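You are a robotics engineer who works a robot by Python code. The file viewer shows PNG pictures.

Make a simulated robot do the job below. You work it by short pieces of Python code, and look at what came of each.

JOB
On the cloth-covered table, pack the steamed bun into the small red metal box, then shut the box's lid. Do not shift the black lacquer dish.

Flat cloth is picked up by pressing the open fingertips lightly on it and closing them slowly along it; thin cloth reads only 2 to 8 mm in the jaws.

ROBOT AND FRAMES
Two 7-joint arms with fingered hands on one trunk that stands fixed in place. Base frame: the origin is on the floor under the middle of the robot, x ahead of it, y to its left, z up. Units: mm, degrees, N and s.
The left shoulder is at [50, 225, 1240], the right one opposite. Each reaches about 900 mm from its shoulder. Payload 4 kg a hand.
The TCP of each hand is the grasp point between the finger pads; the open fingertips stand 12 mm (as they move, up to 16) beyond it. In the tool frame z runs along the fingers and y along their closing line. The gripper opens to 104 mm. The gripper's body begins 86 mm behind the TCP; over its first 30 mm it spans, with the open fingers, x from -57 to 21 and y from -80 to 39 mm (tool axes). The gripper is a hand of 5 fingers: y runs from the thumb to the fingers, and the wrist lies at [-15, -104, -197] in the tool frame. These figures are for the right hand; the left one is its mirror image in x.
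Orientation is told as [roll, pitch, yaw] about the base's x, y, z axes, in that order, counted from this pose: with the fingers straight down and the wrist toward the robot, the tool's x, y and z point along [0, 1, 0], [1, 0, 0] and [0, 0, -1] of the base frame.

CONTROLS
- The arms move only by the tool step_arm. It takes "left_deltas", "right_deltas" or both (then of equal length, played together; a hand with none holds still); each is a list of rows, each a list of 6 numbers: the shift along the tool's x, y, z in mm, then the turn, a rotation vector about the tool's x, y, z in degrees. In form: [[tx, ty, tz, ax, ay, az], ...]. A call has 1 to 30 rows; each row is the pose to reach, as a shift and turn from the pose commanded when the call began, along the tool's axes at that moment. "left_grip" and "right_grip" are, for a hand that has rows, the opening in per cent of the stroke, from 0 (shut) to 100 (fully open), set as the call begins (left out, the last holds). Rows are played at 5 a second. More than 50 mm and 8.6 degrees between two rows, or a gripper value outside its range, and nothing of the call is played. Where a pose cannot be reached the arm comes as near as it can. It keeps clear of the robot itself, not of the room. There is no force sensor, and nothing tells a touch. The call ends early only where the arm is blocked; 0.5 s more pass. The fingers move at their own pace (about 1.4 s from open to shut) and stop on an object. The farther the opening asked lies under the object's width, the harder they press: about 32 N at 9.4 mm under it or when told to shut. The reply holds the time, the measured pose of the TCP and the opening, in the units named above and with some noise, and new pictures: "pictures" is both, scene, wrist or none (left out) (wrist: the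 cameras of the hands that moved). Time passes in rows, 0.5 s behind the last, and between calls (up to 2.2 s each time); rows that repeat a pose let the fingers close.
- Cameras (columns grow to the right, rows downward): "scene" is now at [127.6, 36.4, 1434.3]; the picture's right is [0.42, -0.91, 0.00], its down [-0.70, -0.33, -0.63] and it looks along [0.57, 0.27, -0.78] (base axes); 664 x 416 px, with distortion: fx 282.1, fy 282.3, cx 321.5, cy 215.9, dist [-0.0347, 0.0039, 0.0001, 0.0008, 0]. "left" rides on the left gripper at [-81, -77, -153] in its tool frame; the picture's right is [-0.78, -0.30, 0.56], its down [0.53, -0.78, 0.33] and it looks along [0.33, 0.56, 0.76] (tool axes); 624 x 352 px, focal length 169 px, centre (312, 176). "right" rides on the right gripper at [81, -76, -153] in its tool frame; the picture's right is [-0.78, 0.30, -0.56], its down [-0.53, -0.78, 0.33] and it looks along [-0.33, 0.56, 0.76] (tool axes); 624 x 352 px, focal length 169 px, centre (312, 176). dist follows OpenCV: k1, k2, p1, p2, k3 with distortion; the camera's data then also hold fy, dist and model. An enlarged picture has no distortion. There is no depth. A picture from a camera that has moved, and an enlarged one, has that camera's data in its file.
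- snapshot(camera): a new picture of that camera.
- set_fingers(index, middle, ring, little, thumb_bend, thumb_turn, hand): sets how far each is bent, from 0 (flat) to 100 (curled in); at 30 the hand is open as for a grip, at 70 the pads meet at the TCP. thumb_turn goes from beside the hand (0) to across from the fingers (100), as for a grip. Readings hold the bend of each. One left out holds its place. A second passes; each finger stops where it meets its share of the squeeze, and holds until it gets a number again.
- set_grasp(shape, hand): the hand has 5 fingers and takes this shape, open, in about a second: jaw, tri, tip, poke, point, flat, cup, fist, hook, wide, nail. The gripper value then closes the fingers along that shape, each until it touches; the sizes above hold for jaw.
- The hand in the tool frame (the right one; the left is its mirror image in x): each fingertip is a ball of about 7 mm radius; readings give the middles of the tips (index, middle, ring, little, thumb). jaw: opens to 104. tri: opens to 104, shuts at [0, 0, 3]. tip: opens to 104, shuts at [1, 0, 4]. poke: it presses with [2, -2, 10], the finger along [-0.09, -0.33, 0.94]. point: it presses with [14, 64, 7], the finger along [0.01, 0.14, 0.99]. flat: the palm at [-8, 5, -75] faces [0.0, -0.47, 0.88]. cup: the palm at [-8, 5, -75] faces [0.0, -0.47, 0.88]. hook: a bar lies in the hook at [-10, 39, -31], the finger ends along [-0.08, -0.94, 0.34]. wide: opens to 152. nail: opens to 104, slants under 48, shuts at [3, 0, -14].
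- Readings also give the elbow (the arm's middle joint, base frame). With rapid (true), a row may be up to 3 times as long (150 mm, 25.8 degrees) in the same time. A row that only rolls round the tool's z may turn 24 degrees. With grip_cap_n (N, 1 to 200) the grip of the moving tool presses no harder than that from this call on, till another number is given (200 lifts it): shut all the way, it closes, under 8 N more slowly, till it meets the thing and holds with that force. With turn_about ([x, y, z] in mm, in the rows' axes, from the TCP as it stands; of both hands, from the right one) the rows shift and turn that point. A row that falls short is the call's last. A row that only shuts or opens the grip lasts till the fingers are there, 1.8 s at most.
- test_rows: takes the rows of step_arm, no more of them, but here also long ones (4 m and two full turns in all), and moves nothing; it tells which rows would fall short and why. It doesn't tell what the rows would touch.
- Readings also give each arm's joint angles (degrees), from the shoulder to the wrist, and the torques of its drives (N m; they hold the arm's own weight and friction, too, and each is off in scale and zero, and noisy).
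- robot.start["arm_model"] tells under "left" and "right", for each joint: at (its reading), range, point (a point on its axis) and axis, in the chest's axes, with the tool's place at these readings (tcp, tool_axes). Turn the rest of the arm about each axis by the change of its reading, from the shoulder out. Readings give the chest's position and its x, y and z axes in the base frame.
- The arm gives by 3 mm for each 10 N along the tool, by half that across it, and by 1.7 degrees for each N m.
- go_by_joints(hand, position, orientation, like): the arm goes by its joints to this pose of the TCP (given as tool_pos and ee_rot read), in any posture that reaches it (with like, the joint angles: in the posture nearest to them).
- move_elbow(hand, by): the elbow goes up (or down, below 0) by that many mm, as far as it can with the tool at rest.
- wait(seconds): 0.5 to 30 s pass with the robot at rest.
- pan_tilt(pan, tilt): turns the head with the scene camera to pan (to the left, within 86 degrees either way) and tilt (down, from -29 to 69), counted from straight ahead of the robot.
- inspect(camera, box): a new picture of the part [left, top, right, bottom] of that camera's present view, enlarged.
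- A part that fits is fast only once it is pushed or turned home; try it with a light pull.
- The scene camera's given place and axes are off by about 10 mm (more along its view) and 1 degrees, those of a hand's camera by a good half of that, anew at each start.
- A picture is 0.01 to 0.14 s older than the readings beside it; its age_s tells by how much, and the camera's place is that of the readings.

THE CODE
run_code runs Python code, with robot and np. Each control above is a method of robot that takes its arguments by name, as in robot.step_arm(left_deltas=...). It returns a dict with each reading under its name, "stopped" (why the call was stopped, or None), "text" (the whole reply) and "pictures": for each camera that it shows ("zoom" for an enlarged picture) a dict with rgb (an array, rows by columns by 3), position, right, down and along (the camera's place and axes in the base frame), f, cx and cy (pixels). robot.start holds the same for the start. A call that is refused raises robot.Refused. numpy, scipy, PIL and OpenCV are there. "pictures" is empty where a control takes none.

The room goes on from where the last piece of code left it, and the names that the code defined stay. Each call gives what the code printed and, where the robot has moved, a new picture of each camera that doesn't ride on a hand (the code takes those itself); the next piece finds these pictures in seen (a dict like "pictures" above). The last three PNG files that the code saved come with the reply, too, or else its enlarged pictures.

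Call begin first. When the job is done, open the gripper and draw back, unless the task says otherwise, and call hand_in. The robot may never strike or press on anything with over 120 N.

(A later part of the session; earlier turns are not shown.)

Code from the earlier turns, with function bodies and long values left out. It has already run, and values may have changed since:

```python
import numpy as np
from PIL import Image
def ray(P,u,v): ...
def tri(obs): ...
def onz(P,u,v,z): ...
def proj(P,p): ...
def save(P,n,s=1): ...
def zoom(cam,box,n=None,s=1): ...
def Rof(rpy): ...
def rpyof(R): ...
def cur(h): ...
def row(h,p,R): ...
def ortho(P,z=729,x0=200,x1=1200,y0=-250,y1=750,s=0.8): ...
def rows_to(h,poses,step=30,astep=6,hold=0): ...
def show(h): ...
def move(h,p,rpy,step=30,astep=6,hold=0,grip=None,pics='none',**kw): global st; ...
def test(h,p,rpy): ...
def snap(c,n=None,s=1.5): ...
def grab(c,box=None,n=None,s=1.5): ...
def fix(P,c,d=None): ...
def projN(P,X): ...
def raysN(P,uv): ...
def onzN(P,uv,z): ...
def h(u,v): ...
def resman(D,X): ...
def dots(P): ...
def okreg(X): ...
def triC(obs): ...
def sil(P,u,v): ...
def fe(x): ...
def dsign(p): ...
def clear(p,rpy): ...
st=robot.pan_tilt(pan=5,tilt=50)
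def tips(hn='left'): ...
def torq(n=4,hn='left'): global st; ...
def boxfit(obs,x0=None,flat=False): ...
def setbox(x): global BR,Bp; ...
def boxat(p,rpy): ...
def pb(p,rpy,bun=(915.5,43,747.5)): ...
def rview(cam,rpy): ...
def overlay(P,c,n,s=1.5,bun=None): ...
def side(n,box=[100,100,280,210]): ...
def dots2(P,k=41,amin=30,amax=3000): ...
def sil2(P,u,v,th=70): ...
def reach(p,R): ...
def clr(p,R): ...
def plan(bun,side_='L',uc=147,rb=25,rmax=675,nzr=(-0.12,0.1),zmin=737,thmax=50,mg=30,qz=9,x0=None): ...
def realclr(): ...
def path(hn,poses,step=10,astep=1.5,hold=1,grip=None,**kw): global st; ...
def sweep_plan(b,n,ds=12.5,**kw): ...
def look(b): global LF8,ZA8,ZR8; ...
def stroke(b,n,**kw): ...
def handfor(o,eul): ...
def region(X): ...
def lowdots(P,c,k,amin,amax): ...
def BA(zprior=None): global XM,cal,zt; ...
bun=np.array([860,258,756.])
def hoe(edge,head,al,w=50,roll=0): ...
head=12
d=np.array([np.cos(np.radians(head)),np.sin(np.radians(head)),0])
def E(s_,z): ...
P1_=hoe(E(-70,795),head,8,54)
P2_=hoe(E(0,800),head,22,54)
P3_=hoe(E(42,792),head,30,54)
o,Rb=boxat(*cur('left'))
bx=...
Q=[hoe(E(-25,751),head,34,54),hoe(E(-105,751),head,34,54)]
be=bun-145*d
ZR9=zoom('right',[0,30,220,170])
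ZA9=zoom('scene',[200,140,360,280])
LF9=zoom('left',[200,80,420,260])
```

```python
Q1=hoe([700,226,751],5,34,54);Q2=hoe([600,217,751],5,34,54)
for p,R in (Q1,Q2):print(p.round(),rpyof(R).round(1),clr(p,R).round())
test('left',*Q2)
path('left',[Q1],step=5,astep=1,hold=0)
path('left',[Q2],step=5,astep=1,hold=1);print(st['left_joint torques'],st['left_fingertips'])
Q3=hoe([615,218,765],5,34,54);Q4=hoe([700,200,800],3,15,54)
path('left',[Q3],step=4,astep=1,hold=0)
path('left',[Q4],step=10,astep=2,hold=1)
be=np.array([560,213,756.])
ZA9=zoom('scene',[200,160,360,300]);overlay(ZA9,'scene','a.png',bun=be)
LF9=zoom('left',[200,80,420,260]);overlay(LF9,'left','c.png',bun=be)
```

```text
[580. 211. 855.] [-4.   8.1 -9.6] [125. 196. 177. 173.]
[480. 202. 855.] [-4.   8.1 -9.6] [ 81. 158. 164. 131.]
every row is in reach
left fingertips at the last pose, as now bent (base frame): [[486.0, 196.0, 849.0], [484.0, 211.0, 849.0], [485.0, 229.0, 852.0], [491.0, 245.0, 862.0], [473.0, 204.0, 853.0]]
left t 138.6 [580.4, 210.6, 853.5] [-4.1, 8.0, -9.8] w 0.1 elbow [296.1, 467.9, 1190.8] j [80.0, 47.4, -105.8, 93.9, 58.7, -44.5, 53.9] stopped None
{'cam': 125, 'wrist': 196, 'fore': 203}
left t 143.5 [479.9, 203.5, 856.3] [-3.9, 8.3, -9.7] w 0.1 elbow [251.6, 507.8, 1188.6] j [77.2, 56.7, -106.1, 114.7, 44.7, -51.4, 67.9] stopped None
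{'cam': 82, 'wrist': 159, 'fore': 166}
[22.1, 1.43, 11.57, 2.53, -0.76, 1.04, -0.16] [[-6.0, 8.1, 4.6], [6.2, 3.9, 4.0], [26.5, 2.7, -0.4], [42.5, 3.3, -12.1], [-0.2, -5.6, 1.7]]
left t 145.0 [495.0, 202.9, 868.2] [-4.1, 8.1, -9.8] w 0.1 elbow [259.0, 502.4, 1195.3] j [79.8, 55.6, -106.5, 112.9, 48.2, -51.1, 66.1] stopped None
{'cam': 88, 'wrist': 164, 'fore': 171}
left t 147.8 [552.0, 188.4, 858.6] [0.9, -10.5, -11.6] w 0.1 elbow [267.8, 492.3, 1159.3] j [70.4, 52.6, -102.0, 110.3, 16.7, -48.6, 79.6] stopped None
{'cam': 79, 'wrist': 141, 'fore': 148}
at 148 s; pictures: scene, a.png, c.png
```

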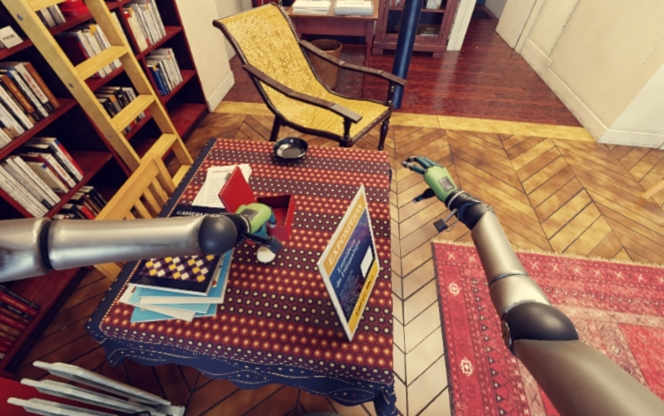

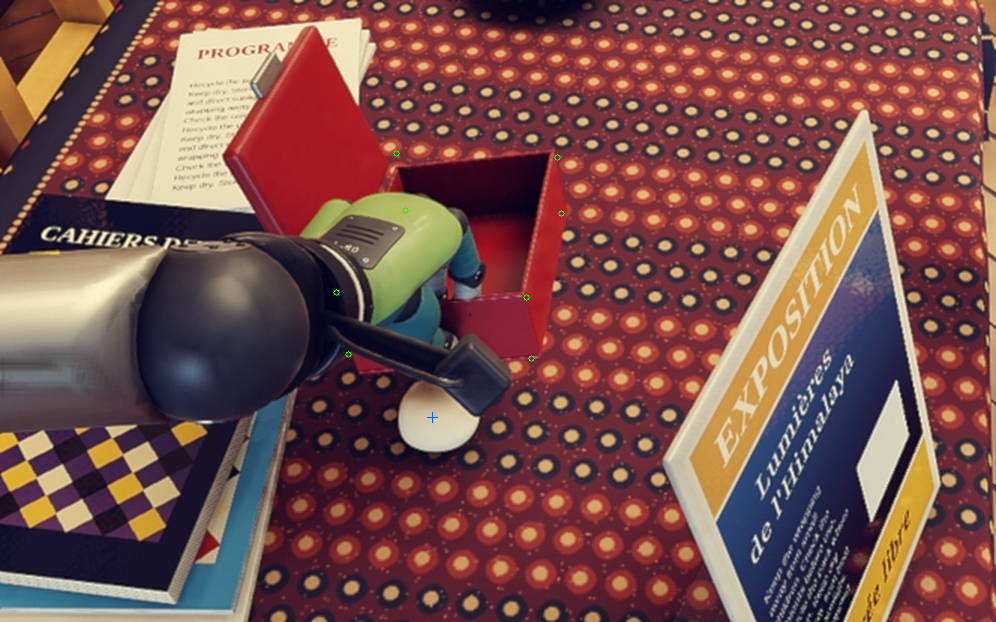

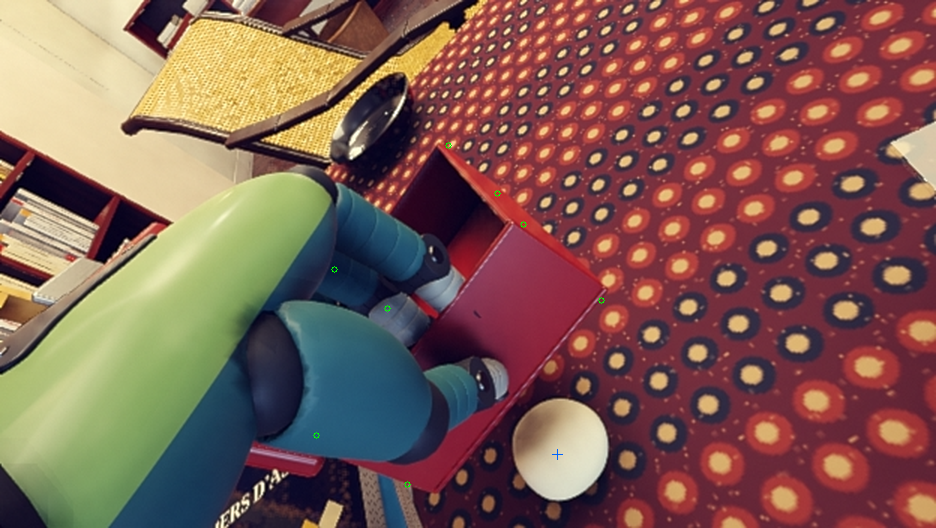

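```python
print('bun',triC([('left',LF9,*h(560,449)),('scene',ZA9,*h(438,416))]))
o,Rb=boxat(*cur('left'))
bx=boxfit([('left',LF9,'FRt',441,142),('left',LF9,'NRt',515,222),('left',LF9,'NRb',607,290),('left',LF9,'NLb',440,493),('scene',ZA9,'FRt',553,151),('scene',ZA9,'NRt',527,293),('scene',ZA9,'NRb',539,355),('scene',ZA9,'NLb',360,374),('scene',ZA9,'FLt',396,165)],x0=np.r_[o,0,15,3])
setbox(bx)
o,Rb=boxat(*cur('left'));print('tips in box',((tips()-o)@Rb).round(1))
pA,RA=handfor([625,80,795],[-2,3,-2.7]);pB,RB=handfor([637,61,752],[0,0,-2.7])
for p,R in((pA,RA),(pB,RB)):print(p.round(),rpyof(R).round(1),clr(p,R).round())
path('left',[(pA,RA),(pB,RB)],step=10,astep=2,hold=1)
ZA9=zoom('scene',[220,150,380,290]);overlay(ZA9,'scene','a.png',bun=be)
LF9=zoom('left',[200,80,420,260]);overlay(LF9,'left','c.png',bun=be)
ZR9=zoom('right',[0,20,300,220]);overlay(ZR9,'right','b.png',bun=be)
```

```text
bun (array([560. , 209.1, 758.2]), [0.4, 0.4])
box [551.  133.5 844.9  -8.   14.    3.5] rms 0.99
{'NRb': [551.0, 133.0, 845.0], 'NLb': [541.0, 240.0, 830.0], 'FRb': [702.0, 143.0, 807.0], 'FLb': [692.0, 249.0, 792.0]}
box in tool [-54.2   7.4  14.4] [-6.  24.4 15.6]
tips in box [[ 6.2 40.3 18.6]
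 [ 6.7 63.6 22.4]
 [ 9.5 77.5 28. ]
 [ 7.1 89.4 43. ]
 [-4.6 51.1 15.6]]
[629. 133. 815.] [ 10.1 -19.4 -21. ] [ 69. 116.  99. 106.]
[640. 113. 774.] [ 13.2 -21.6 -22.2] [ 65. 108.  87. 100.]
left t 152.2 [640.2, 111.9, 774.4] [13.2, -21.5, -22.0] w 0.1 elbow [315.9, 388.5, 1081.6] j [59.7, 31.1, -100.8, 82.8, -9.6, -44.2, 86.1] stopped None
{'cam': 63, 'wrist': 106, 'fore': 113}
at 152 s; pictures: scene, a.png, c.png, b.png
```

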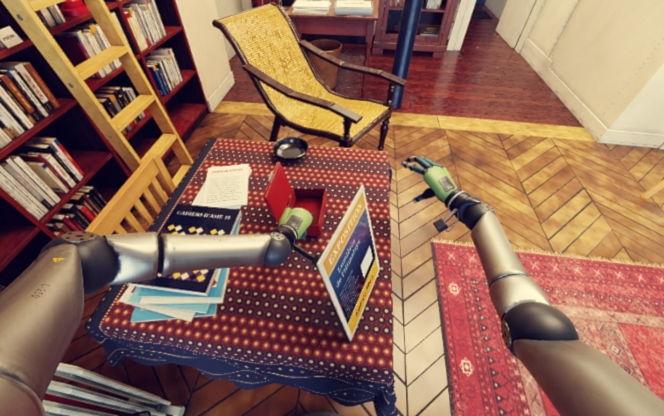

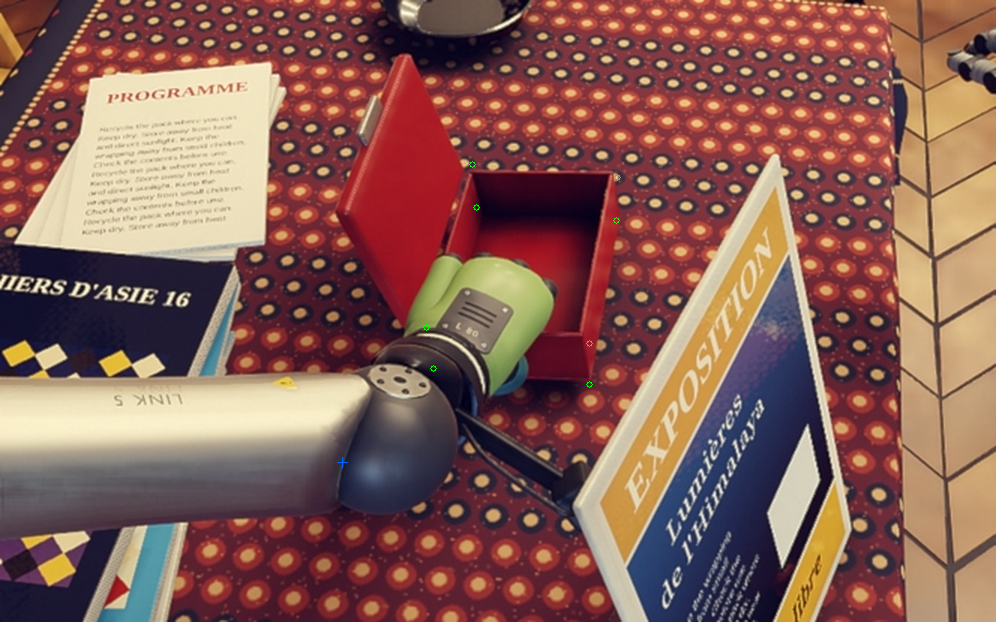

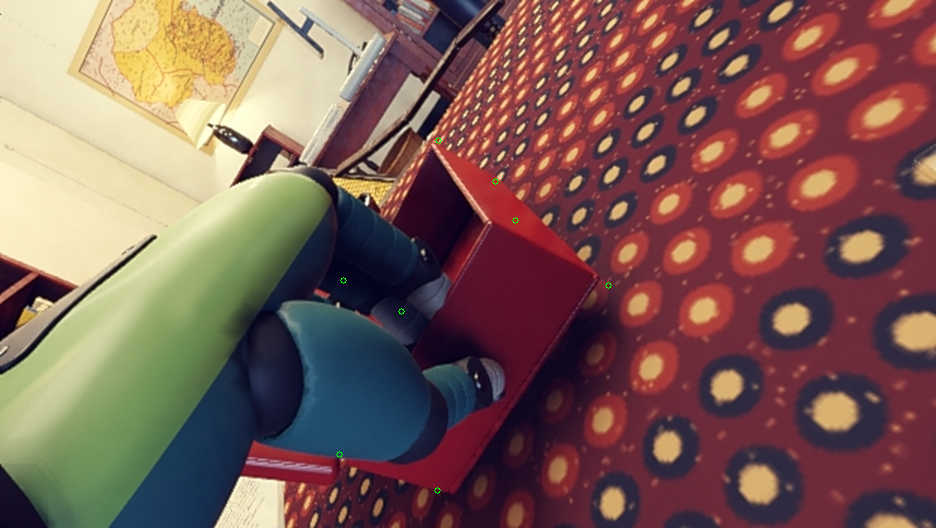

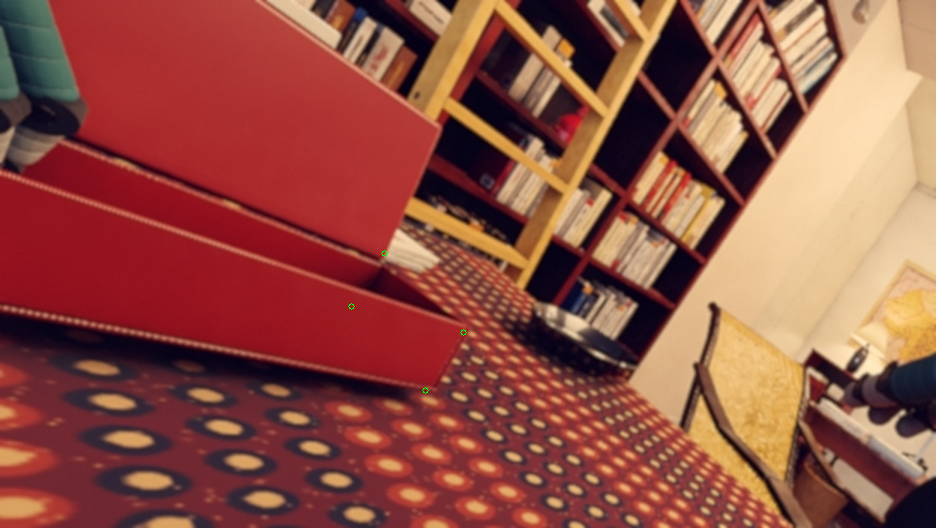

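```python
pc,Rc=cur('left')
path('left',[([640,112,763],[15,-21.5,-22])],step=3,astep=1,hold=1);print(st['left_joint torques'])
st=robot.step_arm(left_deltas=[[0,0,0,0,0,0]]*4,left_grip=20);show('left');print(st['left_joint torques'],tips())
ZA9=zoom('scene',[220,150,380,290],'a.png',1.5)
LF9=zoom('left',[200,80,420,260],'c.png',1.5)
```

```text
left t 153.3 [640.1, 112.0, 766.1] [15.2, -21.6, -22.5] w 0.1 elbow [315.3, 380.5, 1073.4] j [58.5, 29.8, -100.8, 81.3, -11.3, -45.4, 85.9] stopped None
{'cam': 63, 'wrist': 104, 'fore': 111}
[21.5, 2.38, 7.07, 1.72, -0.41, -1.06, 0.01]
left t 155.3 [640.7, 113.2, 761.5] [14.9, -21.6, -22.0] w 21.6 elbow [316.4, 379.7, 1073.9] j [58.2, 29.7, -100.6, 80.8, -11.3, -45.2, 86.2] stopped None
[21.89, 1.11, 7.86, 2.43, -0.53, -0.27, -0.07] [[654.9 102.3 762.6]
 [660.6 117.3 767.6]
 [663.2 131.5 775.2]
 [664.  144.6 791.2]
 [625.3 120.6 752.2]]
at 155 s; pictures: scene, a.png, c.png
```

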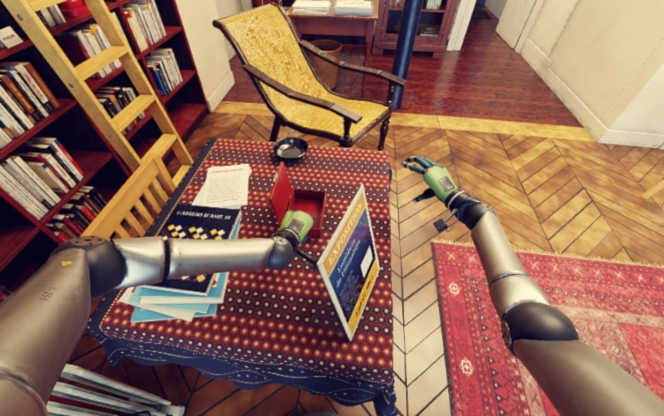

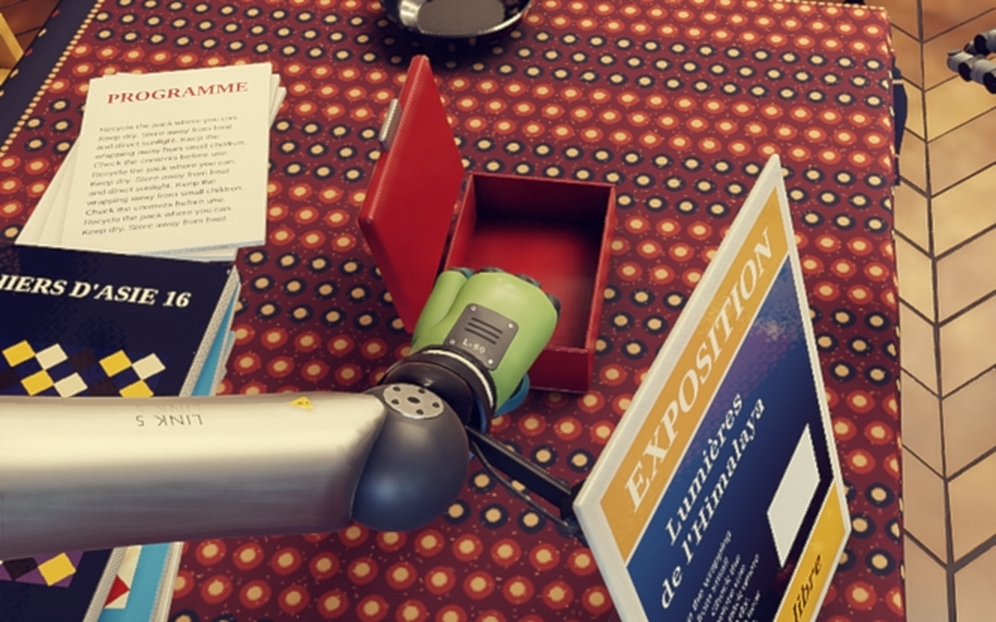

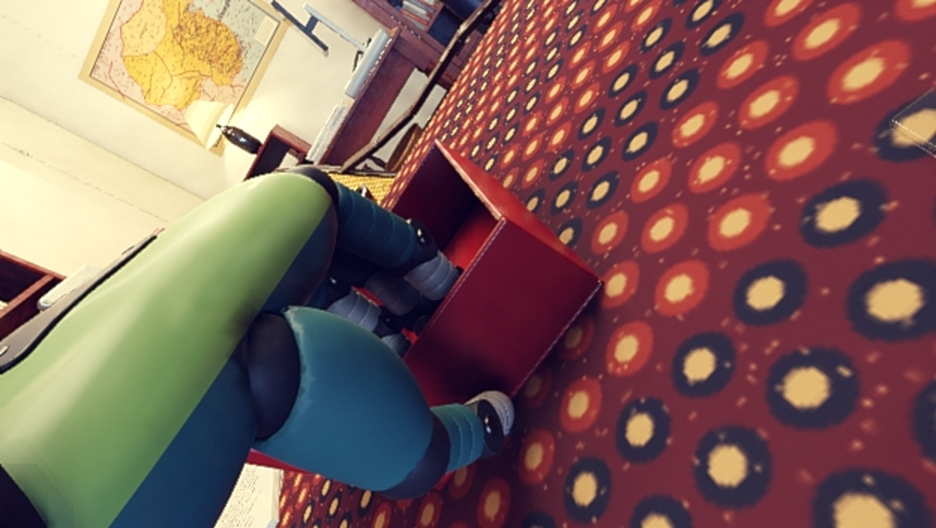

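```python
bx=boxfit([('left',LF9,'FRt',438,139),('left',LF9,'NRt',501,216),('left',LF9,'NRb',602,283),('scene',ZA9,'FRt',615,185),('scene',ZA9,'NRt',587,352),('scene',ZA9,'NRb',587,392),('scene',ZA9,'FLt',470,172)],x0=[637,61,740,0,0,0])
path('left',[([639,112,812],[12,-20,-20])],step=6,astep=1,hold=0)
path('left',[([590,135,825],[6,-12,-12]),([550,205,835],[0,0,0])],step=12,astep=3,hold=1)
st=robot.set_grasp(shape='tri',hand='left');print(st['left_fingertips'],st['left_gripper_width'])
ZA9=zoom('scene',[200,160,360,300],'a.png',1.5)
LF9=zoom('left',[230,140,450,320],'c.png',1.5)
```

```text
box [636.4  63.3 743.5   0.8   0.6  -2.6] rms 0.88
{'NRb': [636.0, 63.0, 744.0], 'NLb': [641.0, 171.0, 745.0], 'FRb': [792.0, 56.0, 742.0], 'FLb': [797.0, 164.0, 743.0]}
left t 157.5 [637.4, 111.5, 812.2] [12.1, -20.1, -20.1] w 21.5 elbow [322.8, 399.3, 1105.8] j [64.6, 33.1, -101.6, 88.9, -1.4, -47.7, 82.5] stopped None
{'cam': 48, 'wrist': 92, 'fore': 99}
left t 160.4 [549.7, 204.8, 837.2] [-0.3, 0.1, 0.1] w 21.5 elbow [278.5, 478.3, 1158.0] j [70.4, 49.2, -100.2, 104.8, 31.6, -56.0, 78.7] stopped None
{'cam': 90, 'wrist': 141, 'fore': 148}
[[-8.3, 53.5, 4.2], [9.4, 57.9, 4.1], [25.0, -7.1, -53.0], [37.4, -9.2, -58.0], [0.3, -57.6, 1.8]] 97.1
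at 162 s; pictures: scene, a.png, c.png
```

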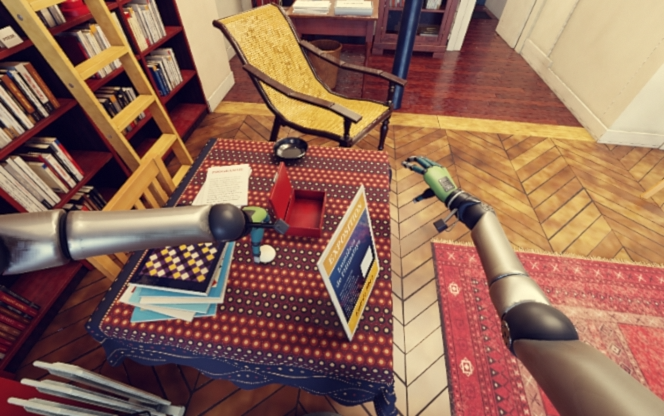

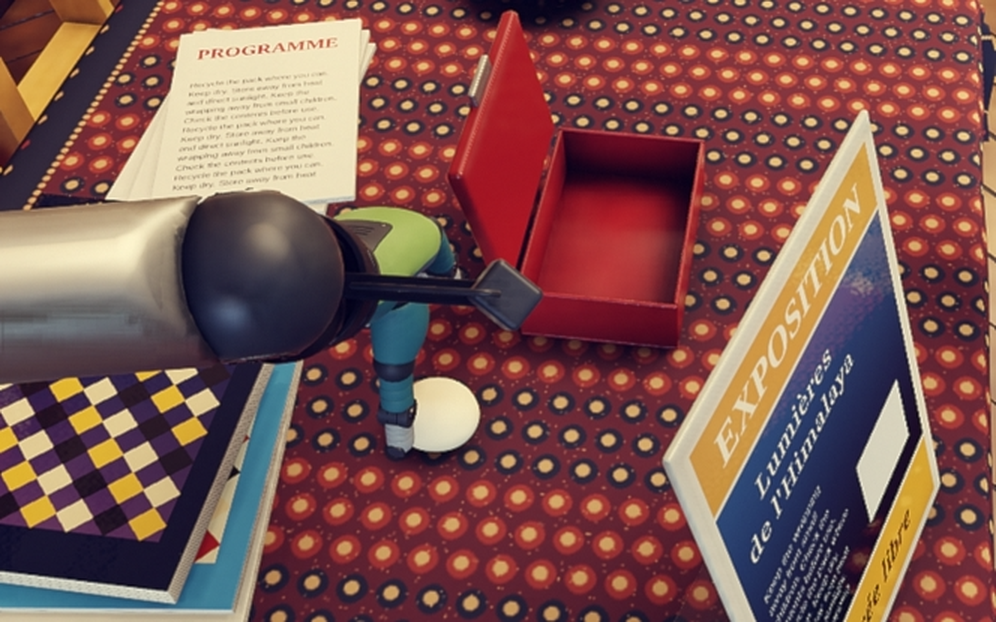

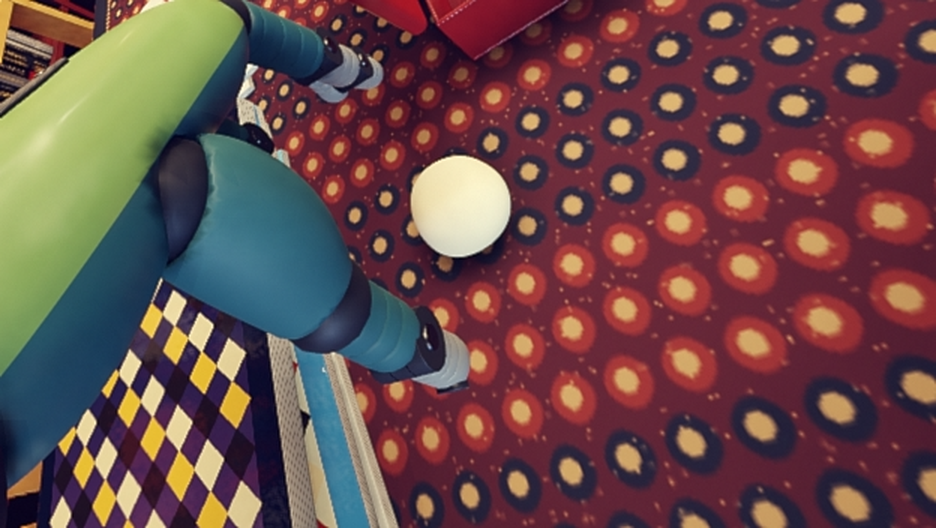

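```python
bn=triC([('left',LF9,*h(460.5,206)),('scene',ZA9,*h(440,415))]);print(bn,onz(fix(LF9,'left'),*h(460.5,206),757))
g=[560,208.5,757]
move('left',[g[0],g[1],800],[0,0,0],step=10,hold=1,grip=75)
move('left',[g[0],g[1],758],[0,0,0],step=6,hold=1);print(tips(),st['left_joint torques'])
LF9=zoom('left',[230,140,450,320],'b.png',1.5)
st=robot.step_arm(left_deltas=[[0,0,0,0,0,0]]*8,left_grip=0,grip_cap_n=9);show('left');print(tips(),st['left_bend'])
ZA9=zoom('scene',[200,160,360,300],'a.png',1.5)
LF9=zoom('left',[230,140,450,320],'c.png',1.5)
```

```text
(array([560.9, 208.4, 758.2]), [0.8, 0.8]) [561.7 209.6 757. ]
left t 165.1 [560.1, 208.2, 800.3] [0.2, 0.3, 0.1] w 76.0 elbow [281.9, 465.6, 1135.4] j [66.8, 46.7, -100.2, 98.6, 28.7, -52.5, 78.9] stopped None
left t 167.0 [561.4, 208.5, 757.3] [-0.2, -0.2, 0.0] w 76.0 elbow [282.8, 455.0, 1114.0] j [62.4, 44.3, -100.8, 93.2, 23.7, -48.3, 82.0] stopped None
[[607.5 200.2 753.5]
 [607.4 217.4 753.8]
 [553.6 233.9 811.5]
 [552.7 245.  817.4]
 [514.1 208.3 754.1]] [19.72, 2.62, 8.23, 2.11, -0.37, 0.16, -0.07]
left t 170.1 [561.5, 208.7, 757.8] [-0.2, -0.2, 0.1] w 3.3 elbow [282.0, 453.7, 1116.3] j [62.5, 44.3, -100.8, 93.2, 23.7, -48.4, 82.0] stopped None
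[[561.8 199.8 755. ]
 [566.8 217.7 752.6]
 [553.7 234.1 812. ]
 [552.7 245.2 817.9]
 [537.4 209.1 753.7]] [70.0, 70.0, 95.0, 96.0, 60.0, 100.0]
at 170 s; pictures: scene, b.png, a.png, c.png
```

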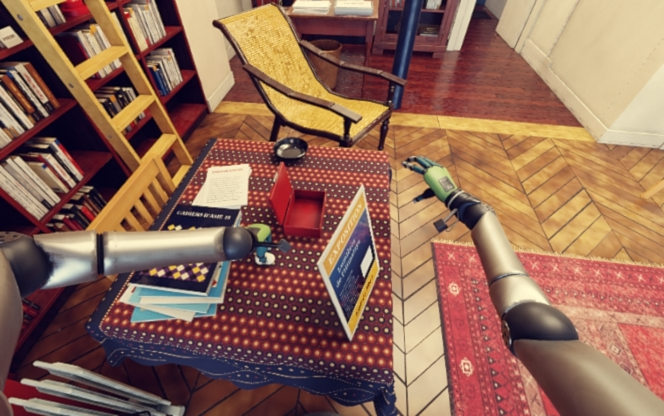

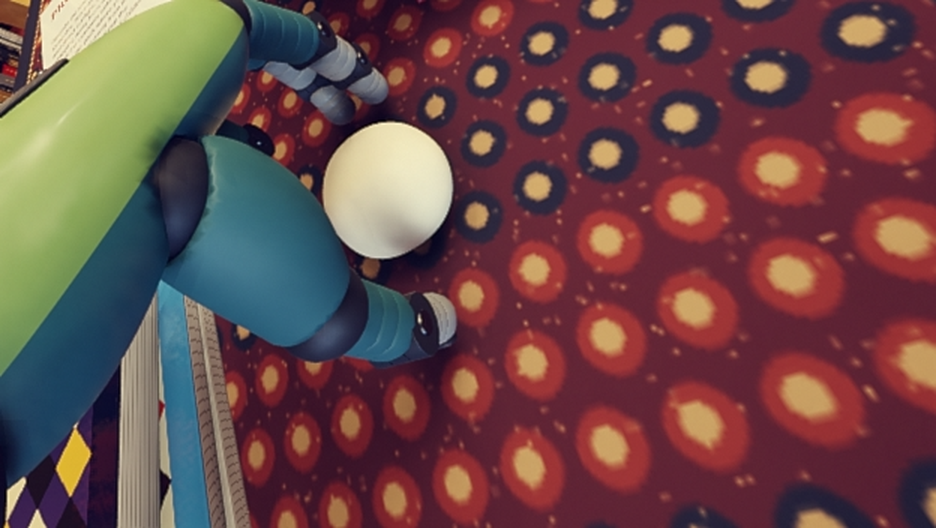

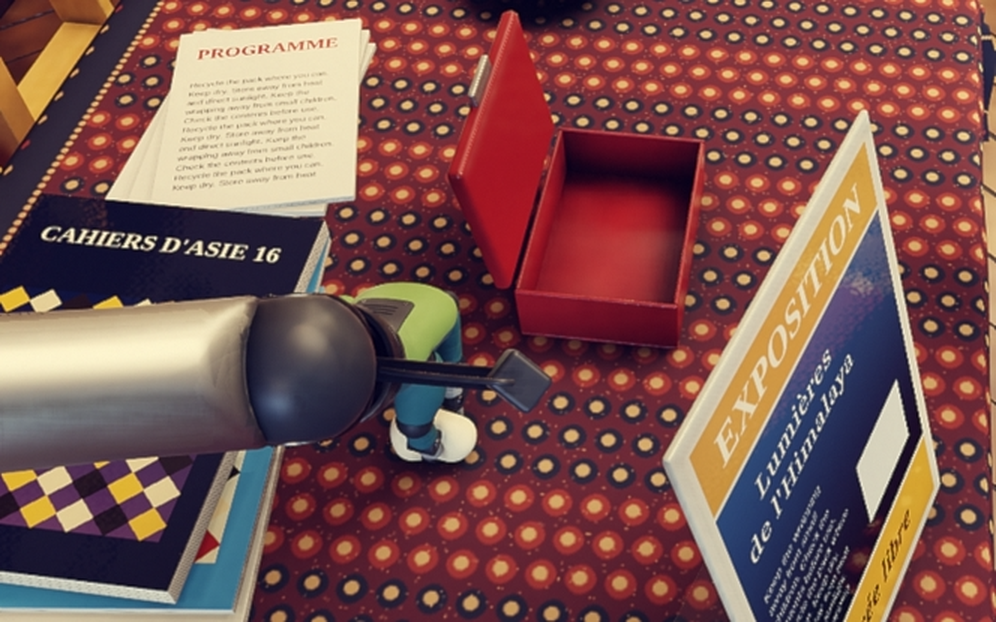

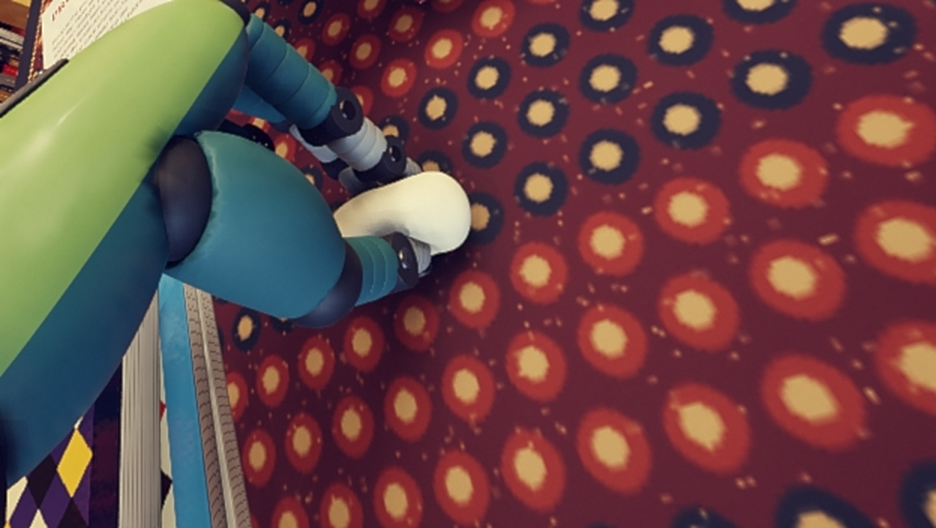

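```python
st=robot.step_arm(left_deltas=[[0,0,0,0,0,0]]*5,left_grip=38);show('left');print(tips(),st['left_bend'])
ZA9=zoom('scene',[230,220,310,290],'a.png',1.5)
LF9=zoom('left',[230,140,450,320],'c.png',1.5)
```

```text
left t 172.0 [561.4, 208.7, 757.5] [-0.2, -0.2, 0.1] w 40.3 elbow [283.1, 456.4, 1112.0] j [62.5, 44.3, -100.8, 93.2, 23.7, -48.4, 82.0] stopped None
[[588.4 200.9 754. ]
 [589.  217.8 753.4]
 [554.3 234.  812.2]
 [552.9 245.2 819.8]
 [533.2 208.  754.2]] [55.0, 55.0, 95.0, 96.0, 55.0, 100.0]
at 172 s; pictures: scene, a.png, c.png
```

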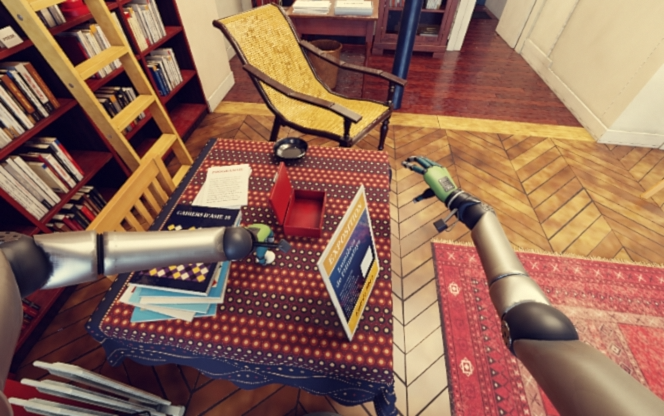

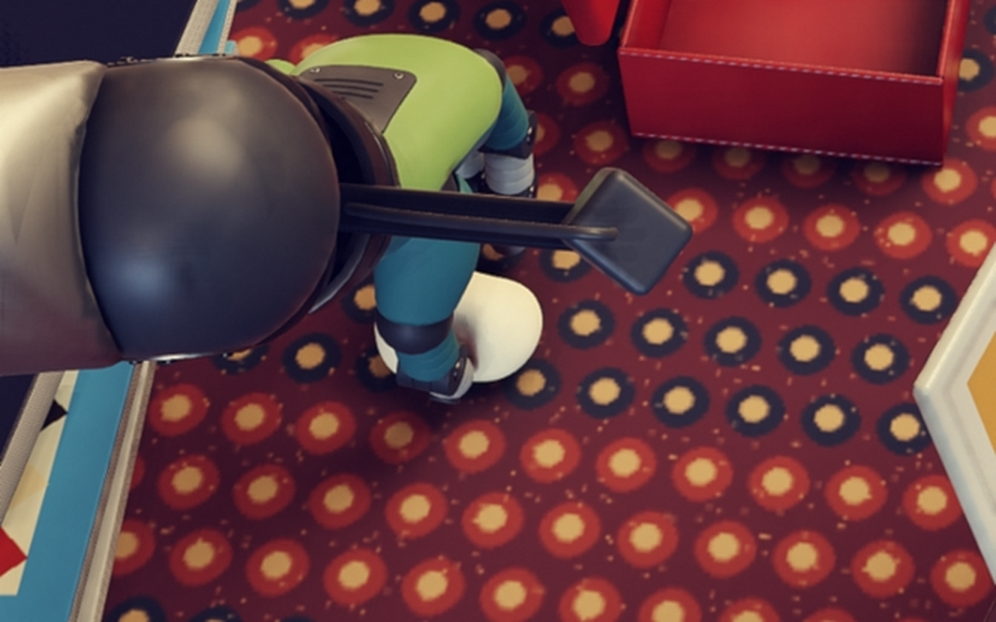

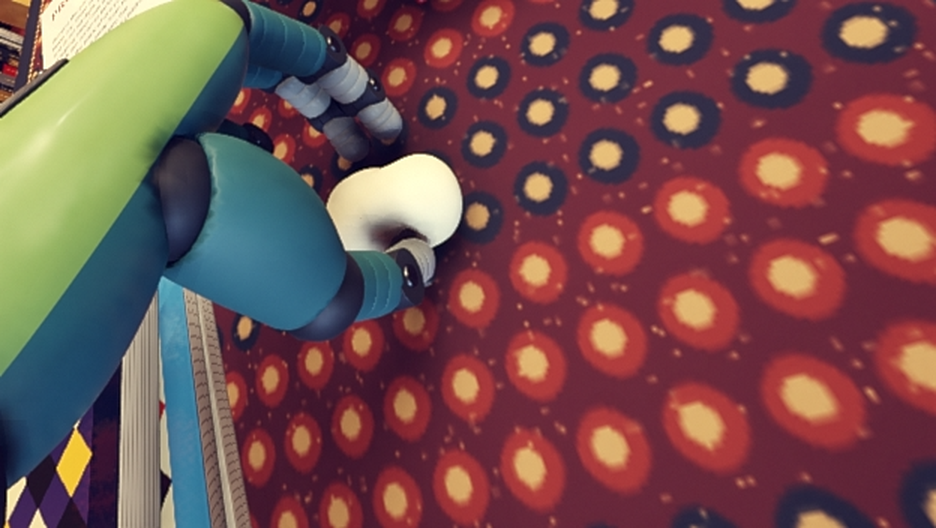

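```python
st=robot.step_arm(left_deltas=[[0,0,0,0,0,0]]*4,left_grip=75);show('left')
Bz=[300,170,410,250]
A1=zoom('left',Bz)
st=robot.wait(seconds=8);A2=zoom('left',Bz)
st=robot.wait(seconds=25);A3=zoom('left',Bz)
ZA9=zoom('scene',[235,230,295,280],'a.png',1.5)
Image.fromarray(np.hstack([A['rgb'][:,100:520] for A in (A1,A2,A3)])).save('c.png')
```

```text
left t 173.6 [561.4, 208.8, 757.5] [-0.2, -0.2, 0.1] w 77.6 elbow [283.1, 456.4, 1112.0] j [62.5, 44.3, -100.8, 93.2, 23.7, -48.4, 82.0] stopped None
at 207 s; pictures: scene, a.png, c.png
```

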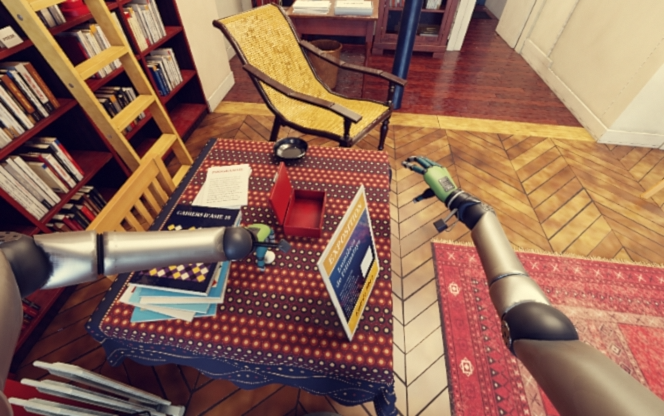

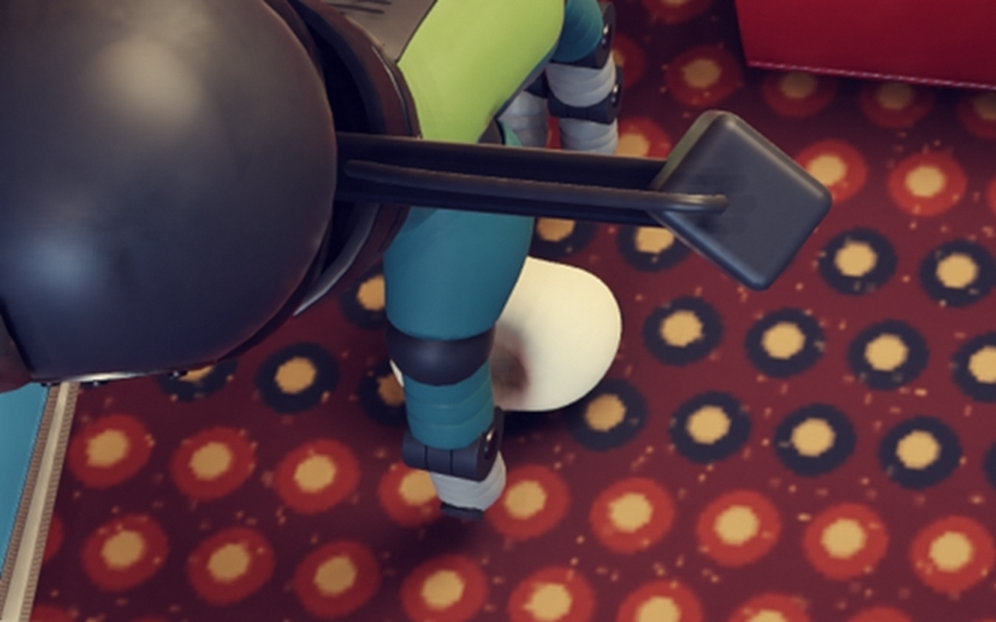

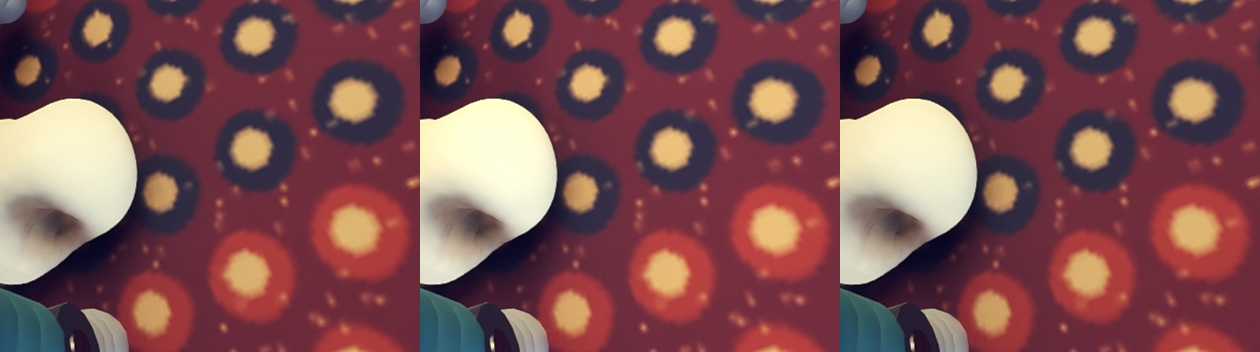

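```python
move('left',[561,208.5,800],[0,0,0],step=8,hold=0)
move('left',[545,290,850],[0,0,0],step=20,hold=1)
def zat(c,p,w,n=None,s=1.5):
    P=snap(c);u,v=proj(P,p);hh=w*P['rgb'].shape[0]/P['rgb'].shape[1]
    return zoom(c,[int(max(0,u-w)),int(max(0,v-hh)),int(u+w),int(v+hh)],n,s)
BA1=zat('left',[555,208,757],55,'c.png')
BA2=zat('scene',[555,208,757],30,'a.png')
```

```text
left t 208.2 [559.0, 207.8, 799.9] [0.3, -0.2, -0.4] w 77.6 elbow [282.7, 467.3, 1140.6] j [67.4, 46.8, -101.4, 98.9, 27.9, -51.9, 79.8] stopped None
left t 209.7 [545.6, 290.7, 849.7] [-0.2, 0.2, 0.0] w 77.6 elbow [228.0, 519.2, 1175.7] j [71.8, 60.9, -100.1, 105.4, 36.3, -47.7, 69.4] stopped None
at 210 s; pictures: scene, c.png, a.png
```

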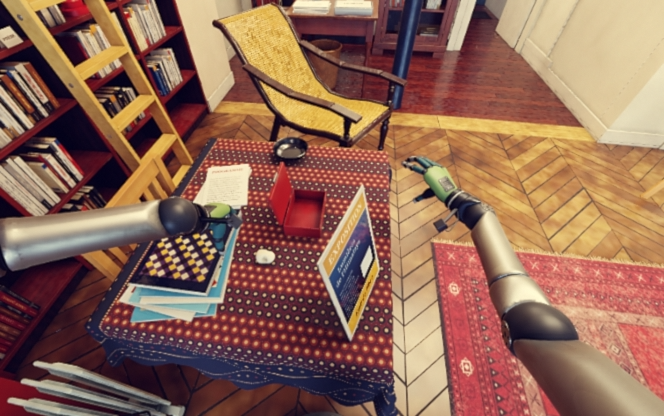

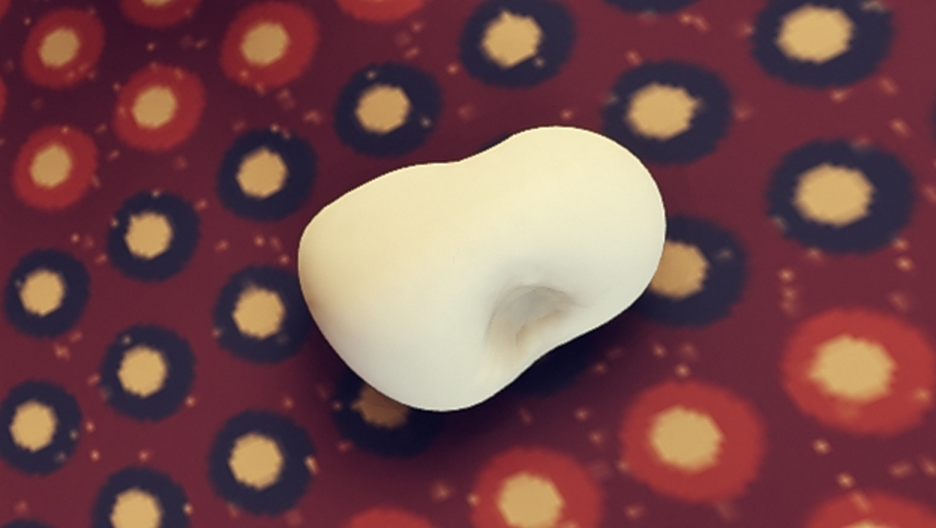

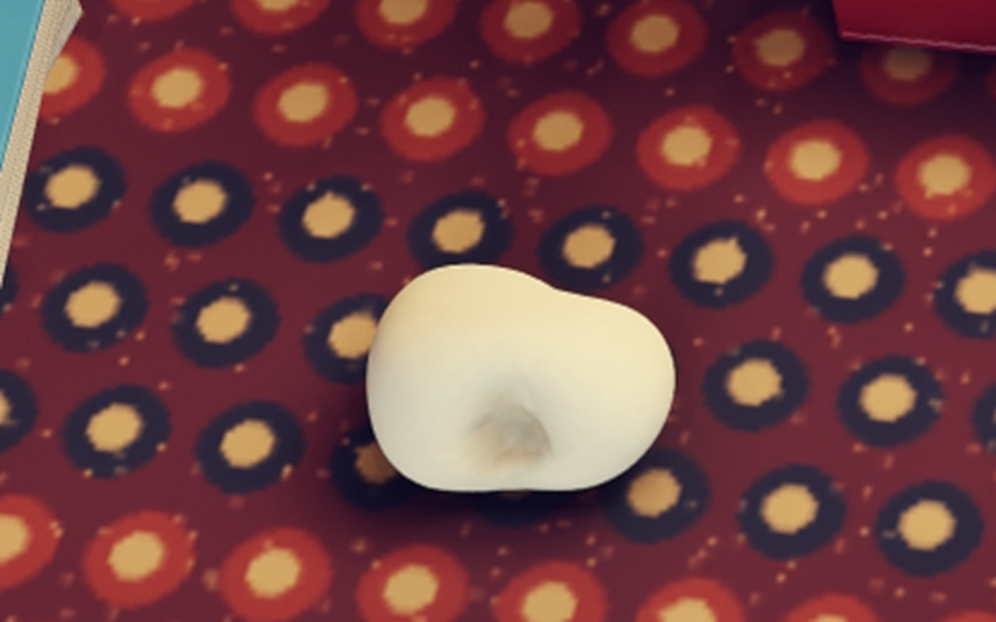

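```python
print('centre',triC([('left',BA1,*h(482,268)),('scene',BA2,*h(518,380))]))
print('dent',triC([('left',BA1,*h(530,315)),('scene',BA2,*h(512,438))]))
move('left',[552,209,810],[0,0,0],step=20,hold=0,grip=62,grip_cap_n=1.5)
move('left',[552,209,758],[0,0,0],step=7,hold=1);print(tips())
ims=[]
for gval in (40,32,26):
    st=robot.step_arm(left_deltas=[[0,0,0,0,0,0]]*5,left_grip=gval,grip_cap_n=1.5);print(gval,st['left_gripper_width'],tips()[[0,1,4]].tolist())
    ims.append(zoom('left',[270,160,390,250])['rgb'][:,110:520])
Image.fromarray(np.hstack(ims)).save('c.png')
```

```text
centre (array([552.8, 210.2, 755.4]), [0.3, 0.3])
dent (array([542.5, 208.7, 754. ]), [0.3, 0.3])
left t 211.1 [552.8, 207.9, 809.7] [-0.2, 0.2, 0.1] w 64.4 elbow [278.7, 472.0, 1143.2] j [68.0, 48.1, -101.0, 101.4, 28.9, -53.3, 80.0] stopped None
left t 213.2 [553.9, 211.3, 757.4] [0.2, -0.1, 0.0] w 64.4 elbow [277.4, 459.7, 1116.1] j [62.1, 45.1, -100.7, 94.8, 23.0, -49.3, 82.3] stopped None
[[593.1 203.4 753.9]
 [593.2 220.  753.7]
 [546.9 236.2 812.3]
 [545.7 248.  818.8]
 [513.5 211.1 754.2]]
40 42.0 [[581.4, 202.0, 753.1], [582.7, 220.0, 753.7], [524.8, 212.1, 754.1]]
32 33.1 [[578.3, 202.5, 753.0], [577.8, 220.8, 753.3], [529.2, 211.2, 754.6]]
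26 22.7 [[572.9, 202.6, 753.3], [574.1, 221.2, 753.1], [533.7, 210.8, 754.3]]
at 219 s; pictures: scene, c.png
```

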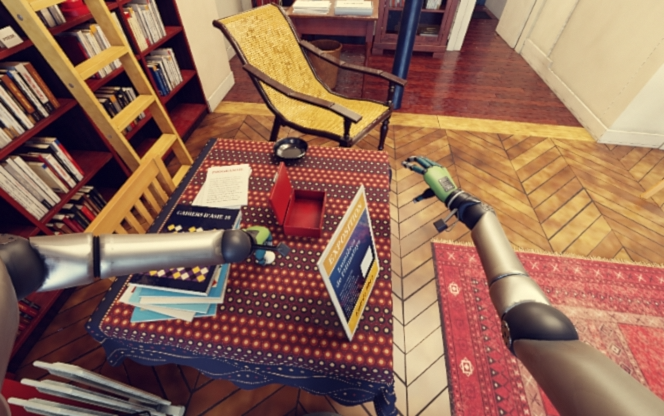

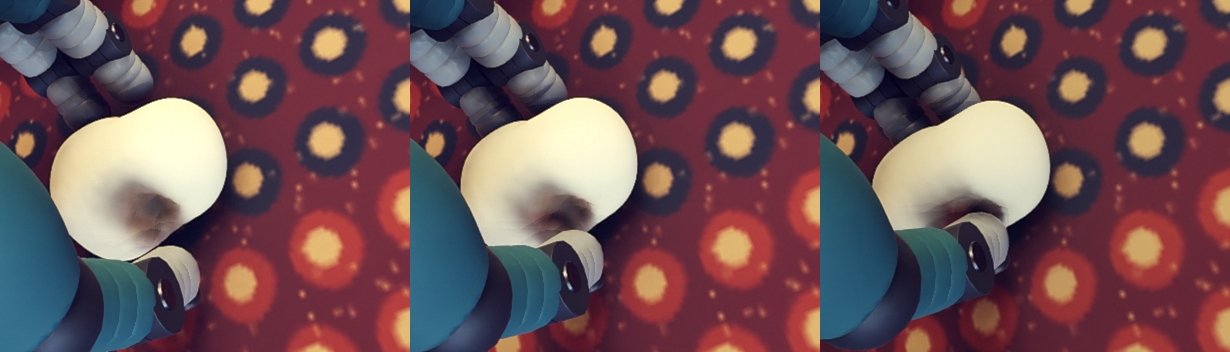

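```python
st=robot.step_arm(left_deltas=[[0,0,0,0,0,0]]*4,left_grip=21,grip_cap_n=1.5);print(st['left_gripper_width'],tips()[[0,1,4]].tolist())
ims=[zoom('left',[270,160,390,250])['rgb'][:,110:520]]
st=robot.step_arm(left_deltas=[[0,0,-z,0,0,0] for z in (2,4,7,10,13,16,16)]);show('left');print(tips()[[0,1,4]].tolist())
ims.append(zoom('left',[270,160,390,250])['rgb'][:,110:520])
Image.fromarray(np.hstack(ims)).save('c.png')
BA2=zat('scene',[555,208,770],40,'a.png')
```

```text
23.5 [[571.7, 202.3, 752.6], [572.5, 220.9, 753.2], [534.1, 211.6, 754.0]]
left t 221.8 [552.7, 211.0, 774.0] [0.2, -0.1, 0.0] w 21.7 elbow [279.4, 462.7, 1125.2] j [64.3, 46.2, -101.5, 97.2, 24.6, -50.5, 82.0] stopped None
[[570.5, 201.9, 769.4], [571.3, 220.5, 770.0], [533.0, 211.7, 771.2]]
at 222 s; pictures: scene, c.png, a.png
```

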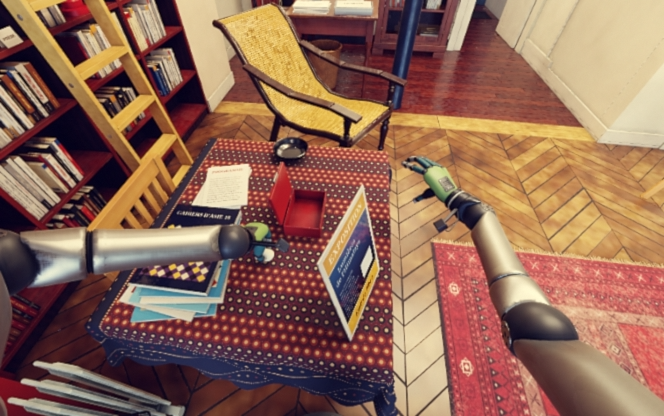

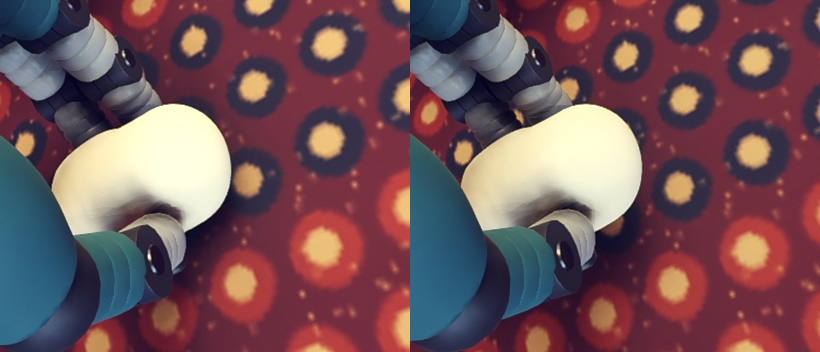

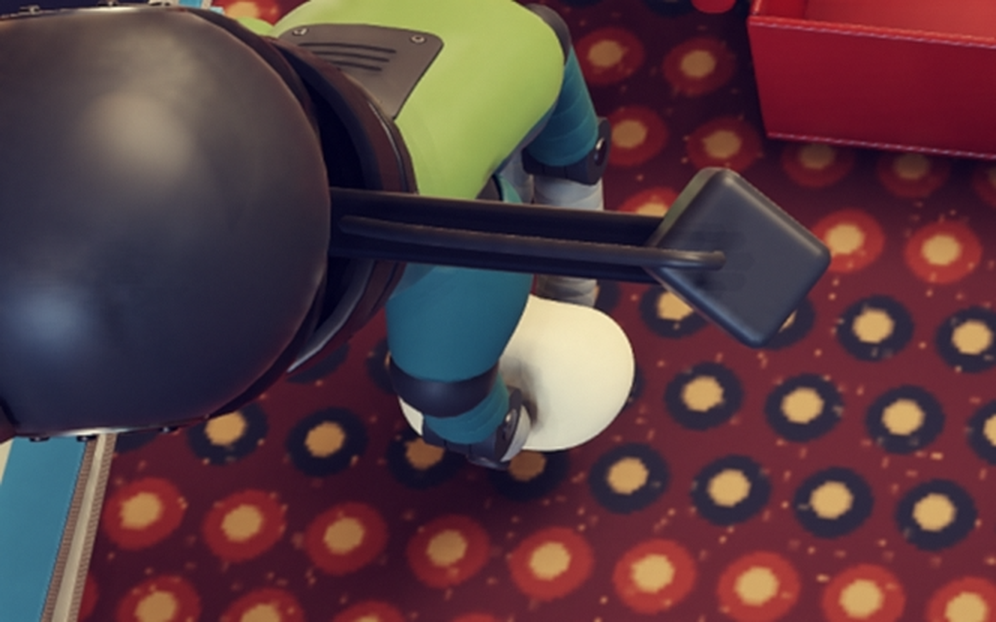

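```python
W=[([555,205,818],[0,0,-5]),([585,135,818],[0,-3,-14]),([650,112,818],[0,-3,-12]),([714,106,815],[0,-3,-6])]
for p,r in W:print(clr(p,Rof(r)).round(),round(reach(p,Rof(r))))
path('left',W,step=11,astep=2,hold=1)
BA1=zoom('left',[220,110,440,290],'c.png',1.5)
BA2=zat('scene',[714,108,790],65,'a.png')
ZR9=zoom('right',[0,20,300,220],'b.png',1.5)
```

```text
[101. 152. 146. 138.] 461
[ 57. 113. 105.  97.] 488
[ 56. 110.  97.  95.] 548
[ 69. 115.  98. 104.] 607
left t 227.4 [712.9, 106.3, 815.1] [-0.2, -3.1, -5.9] w 21.5 elbow [361.5, 328.7, 1132.2] j [71.7, 20.6, -99.2, 61.2, 45.1, -40.7, 60.2] stopped None
{'cam': 68, 'wrist': 116, 'fore': 123}
at 227 s; pictures: scene, c.png, a.png, b.png
```

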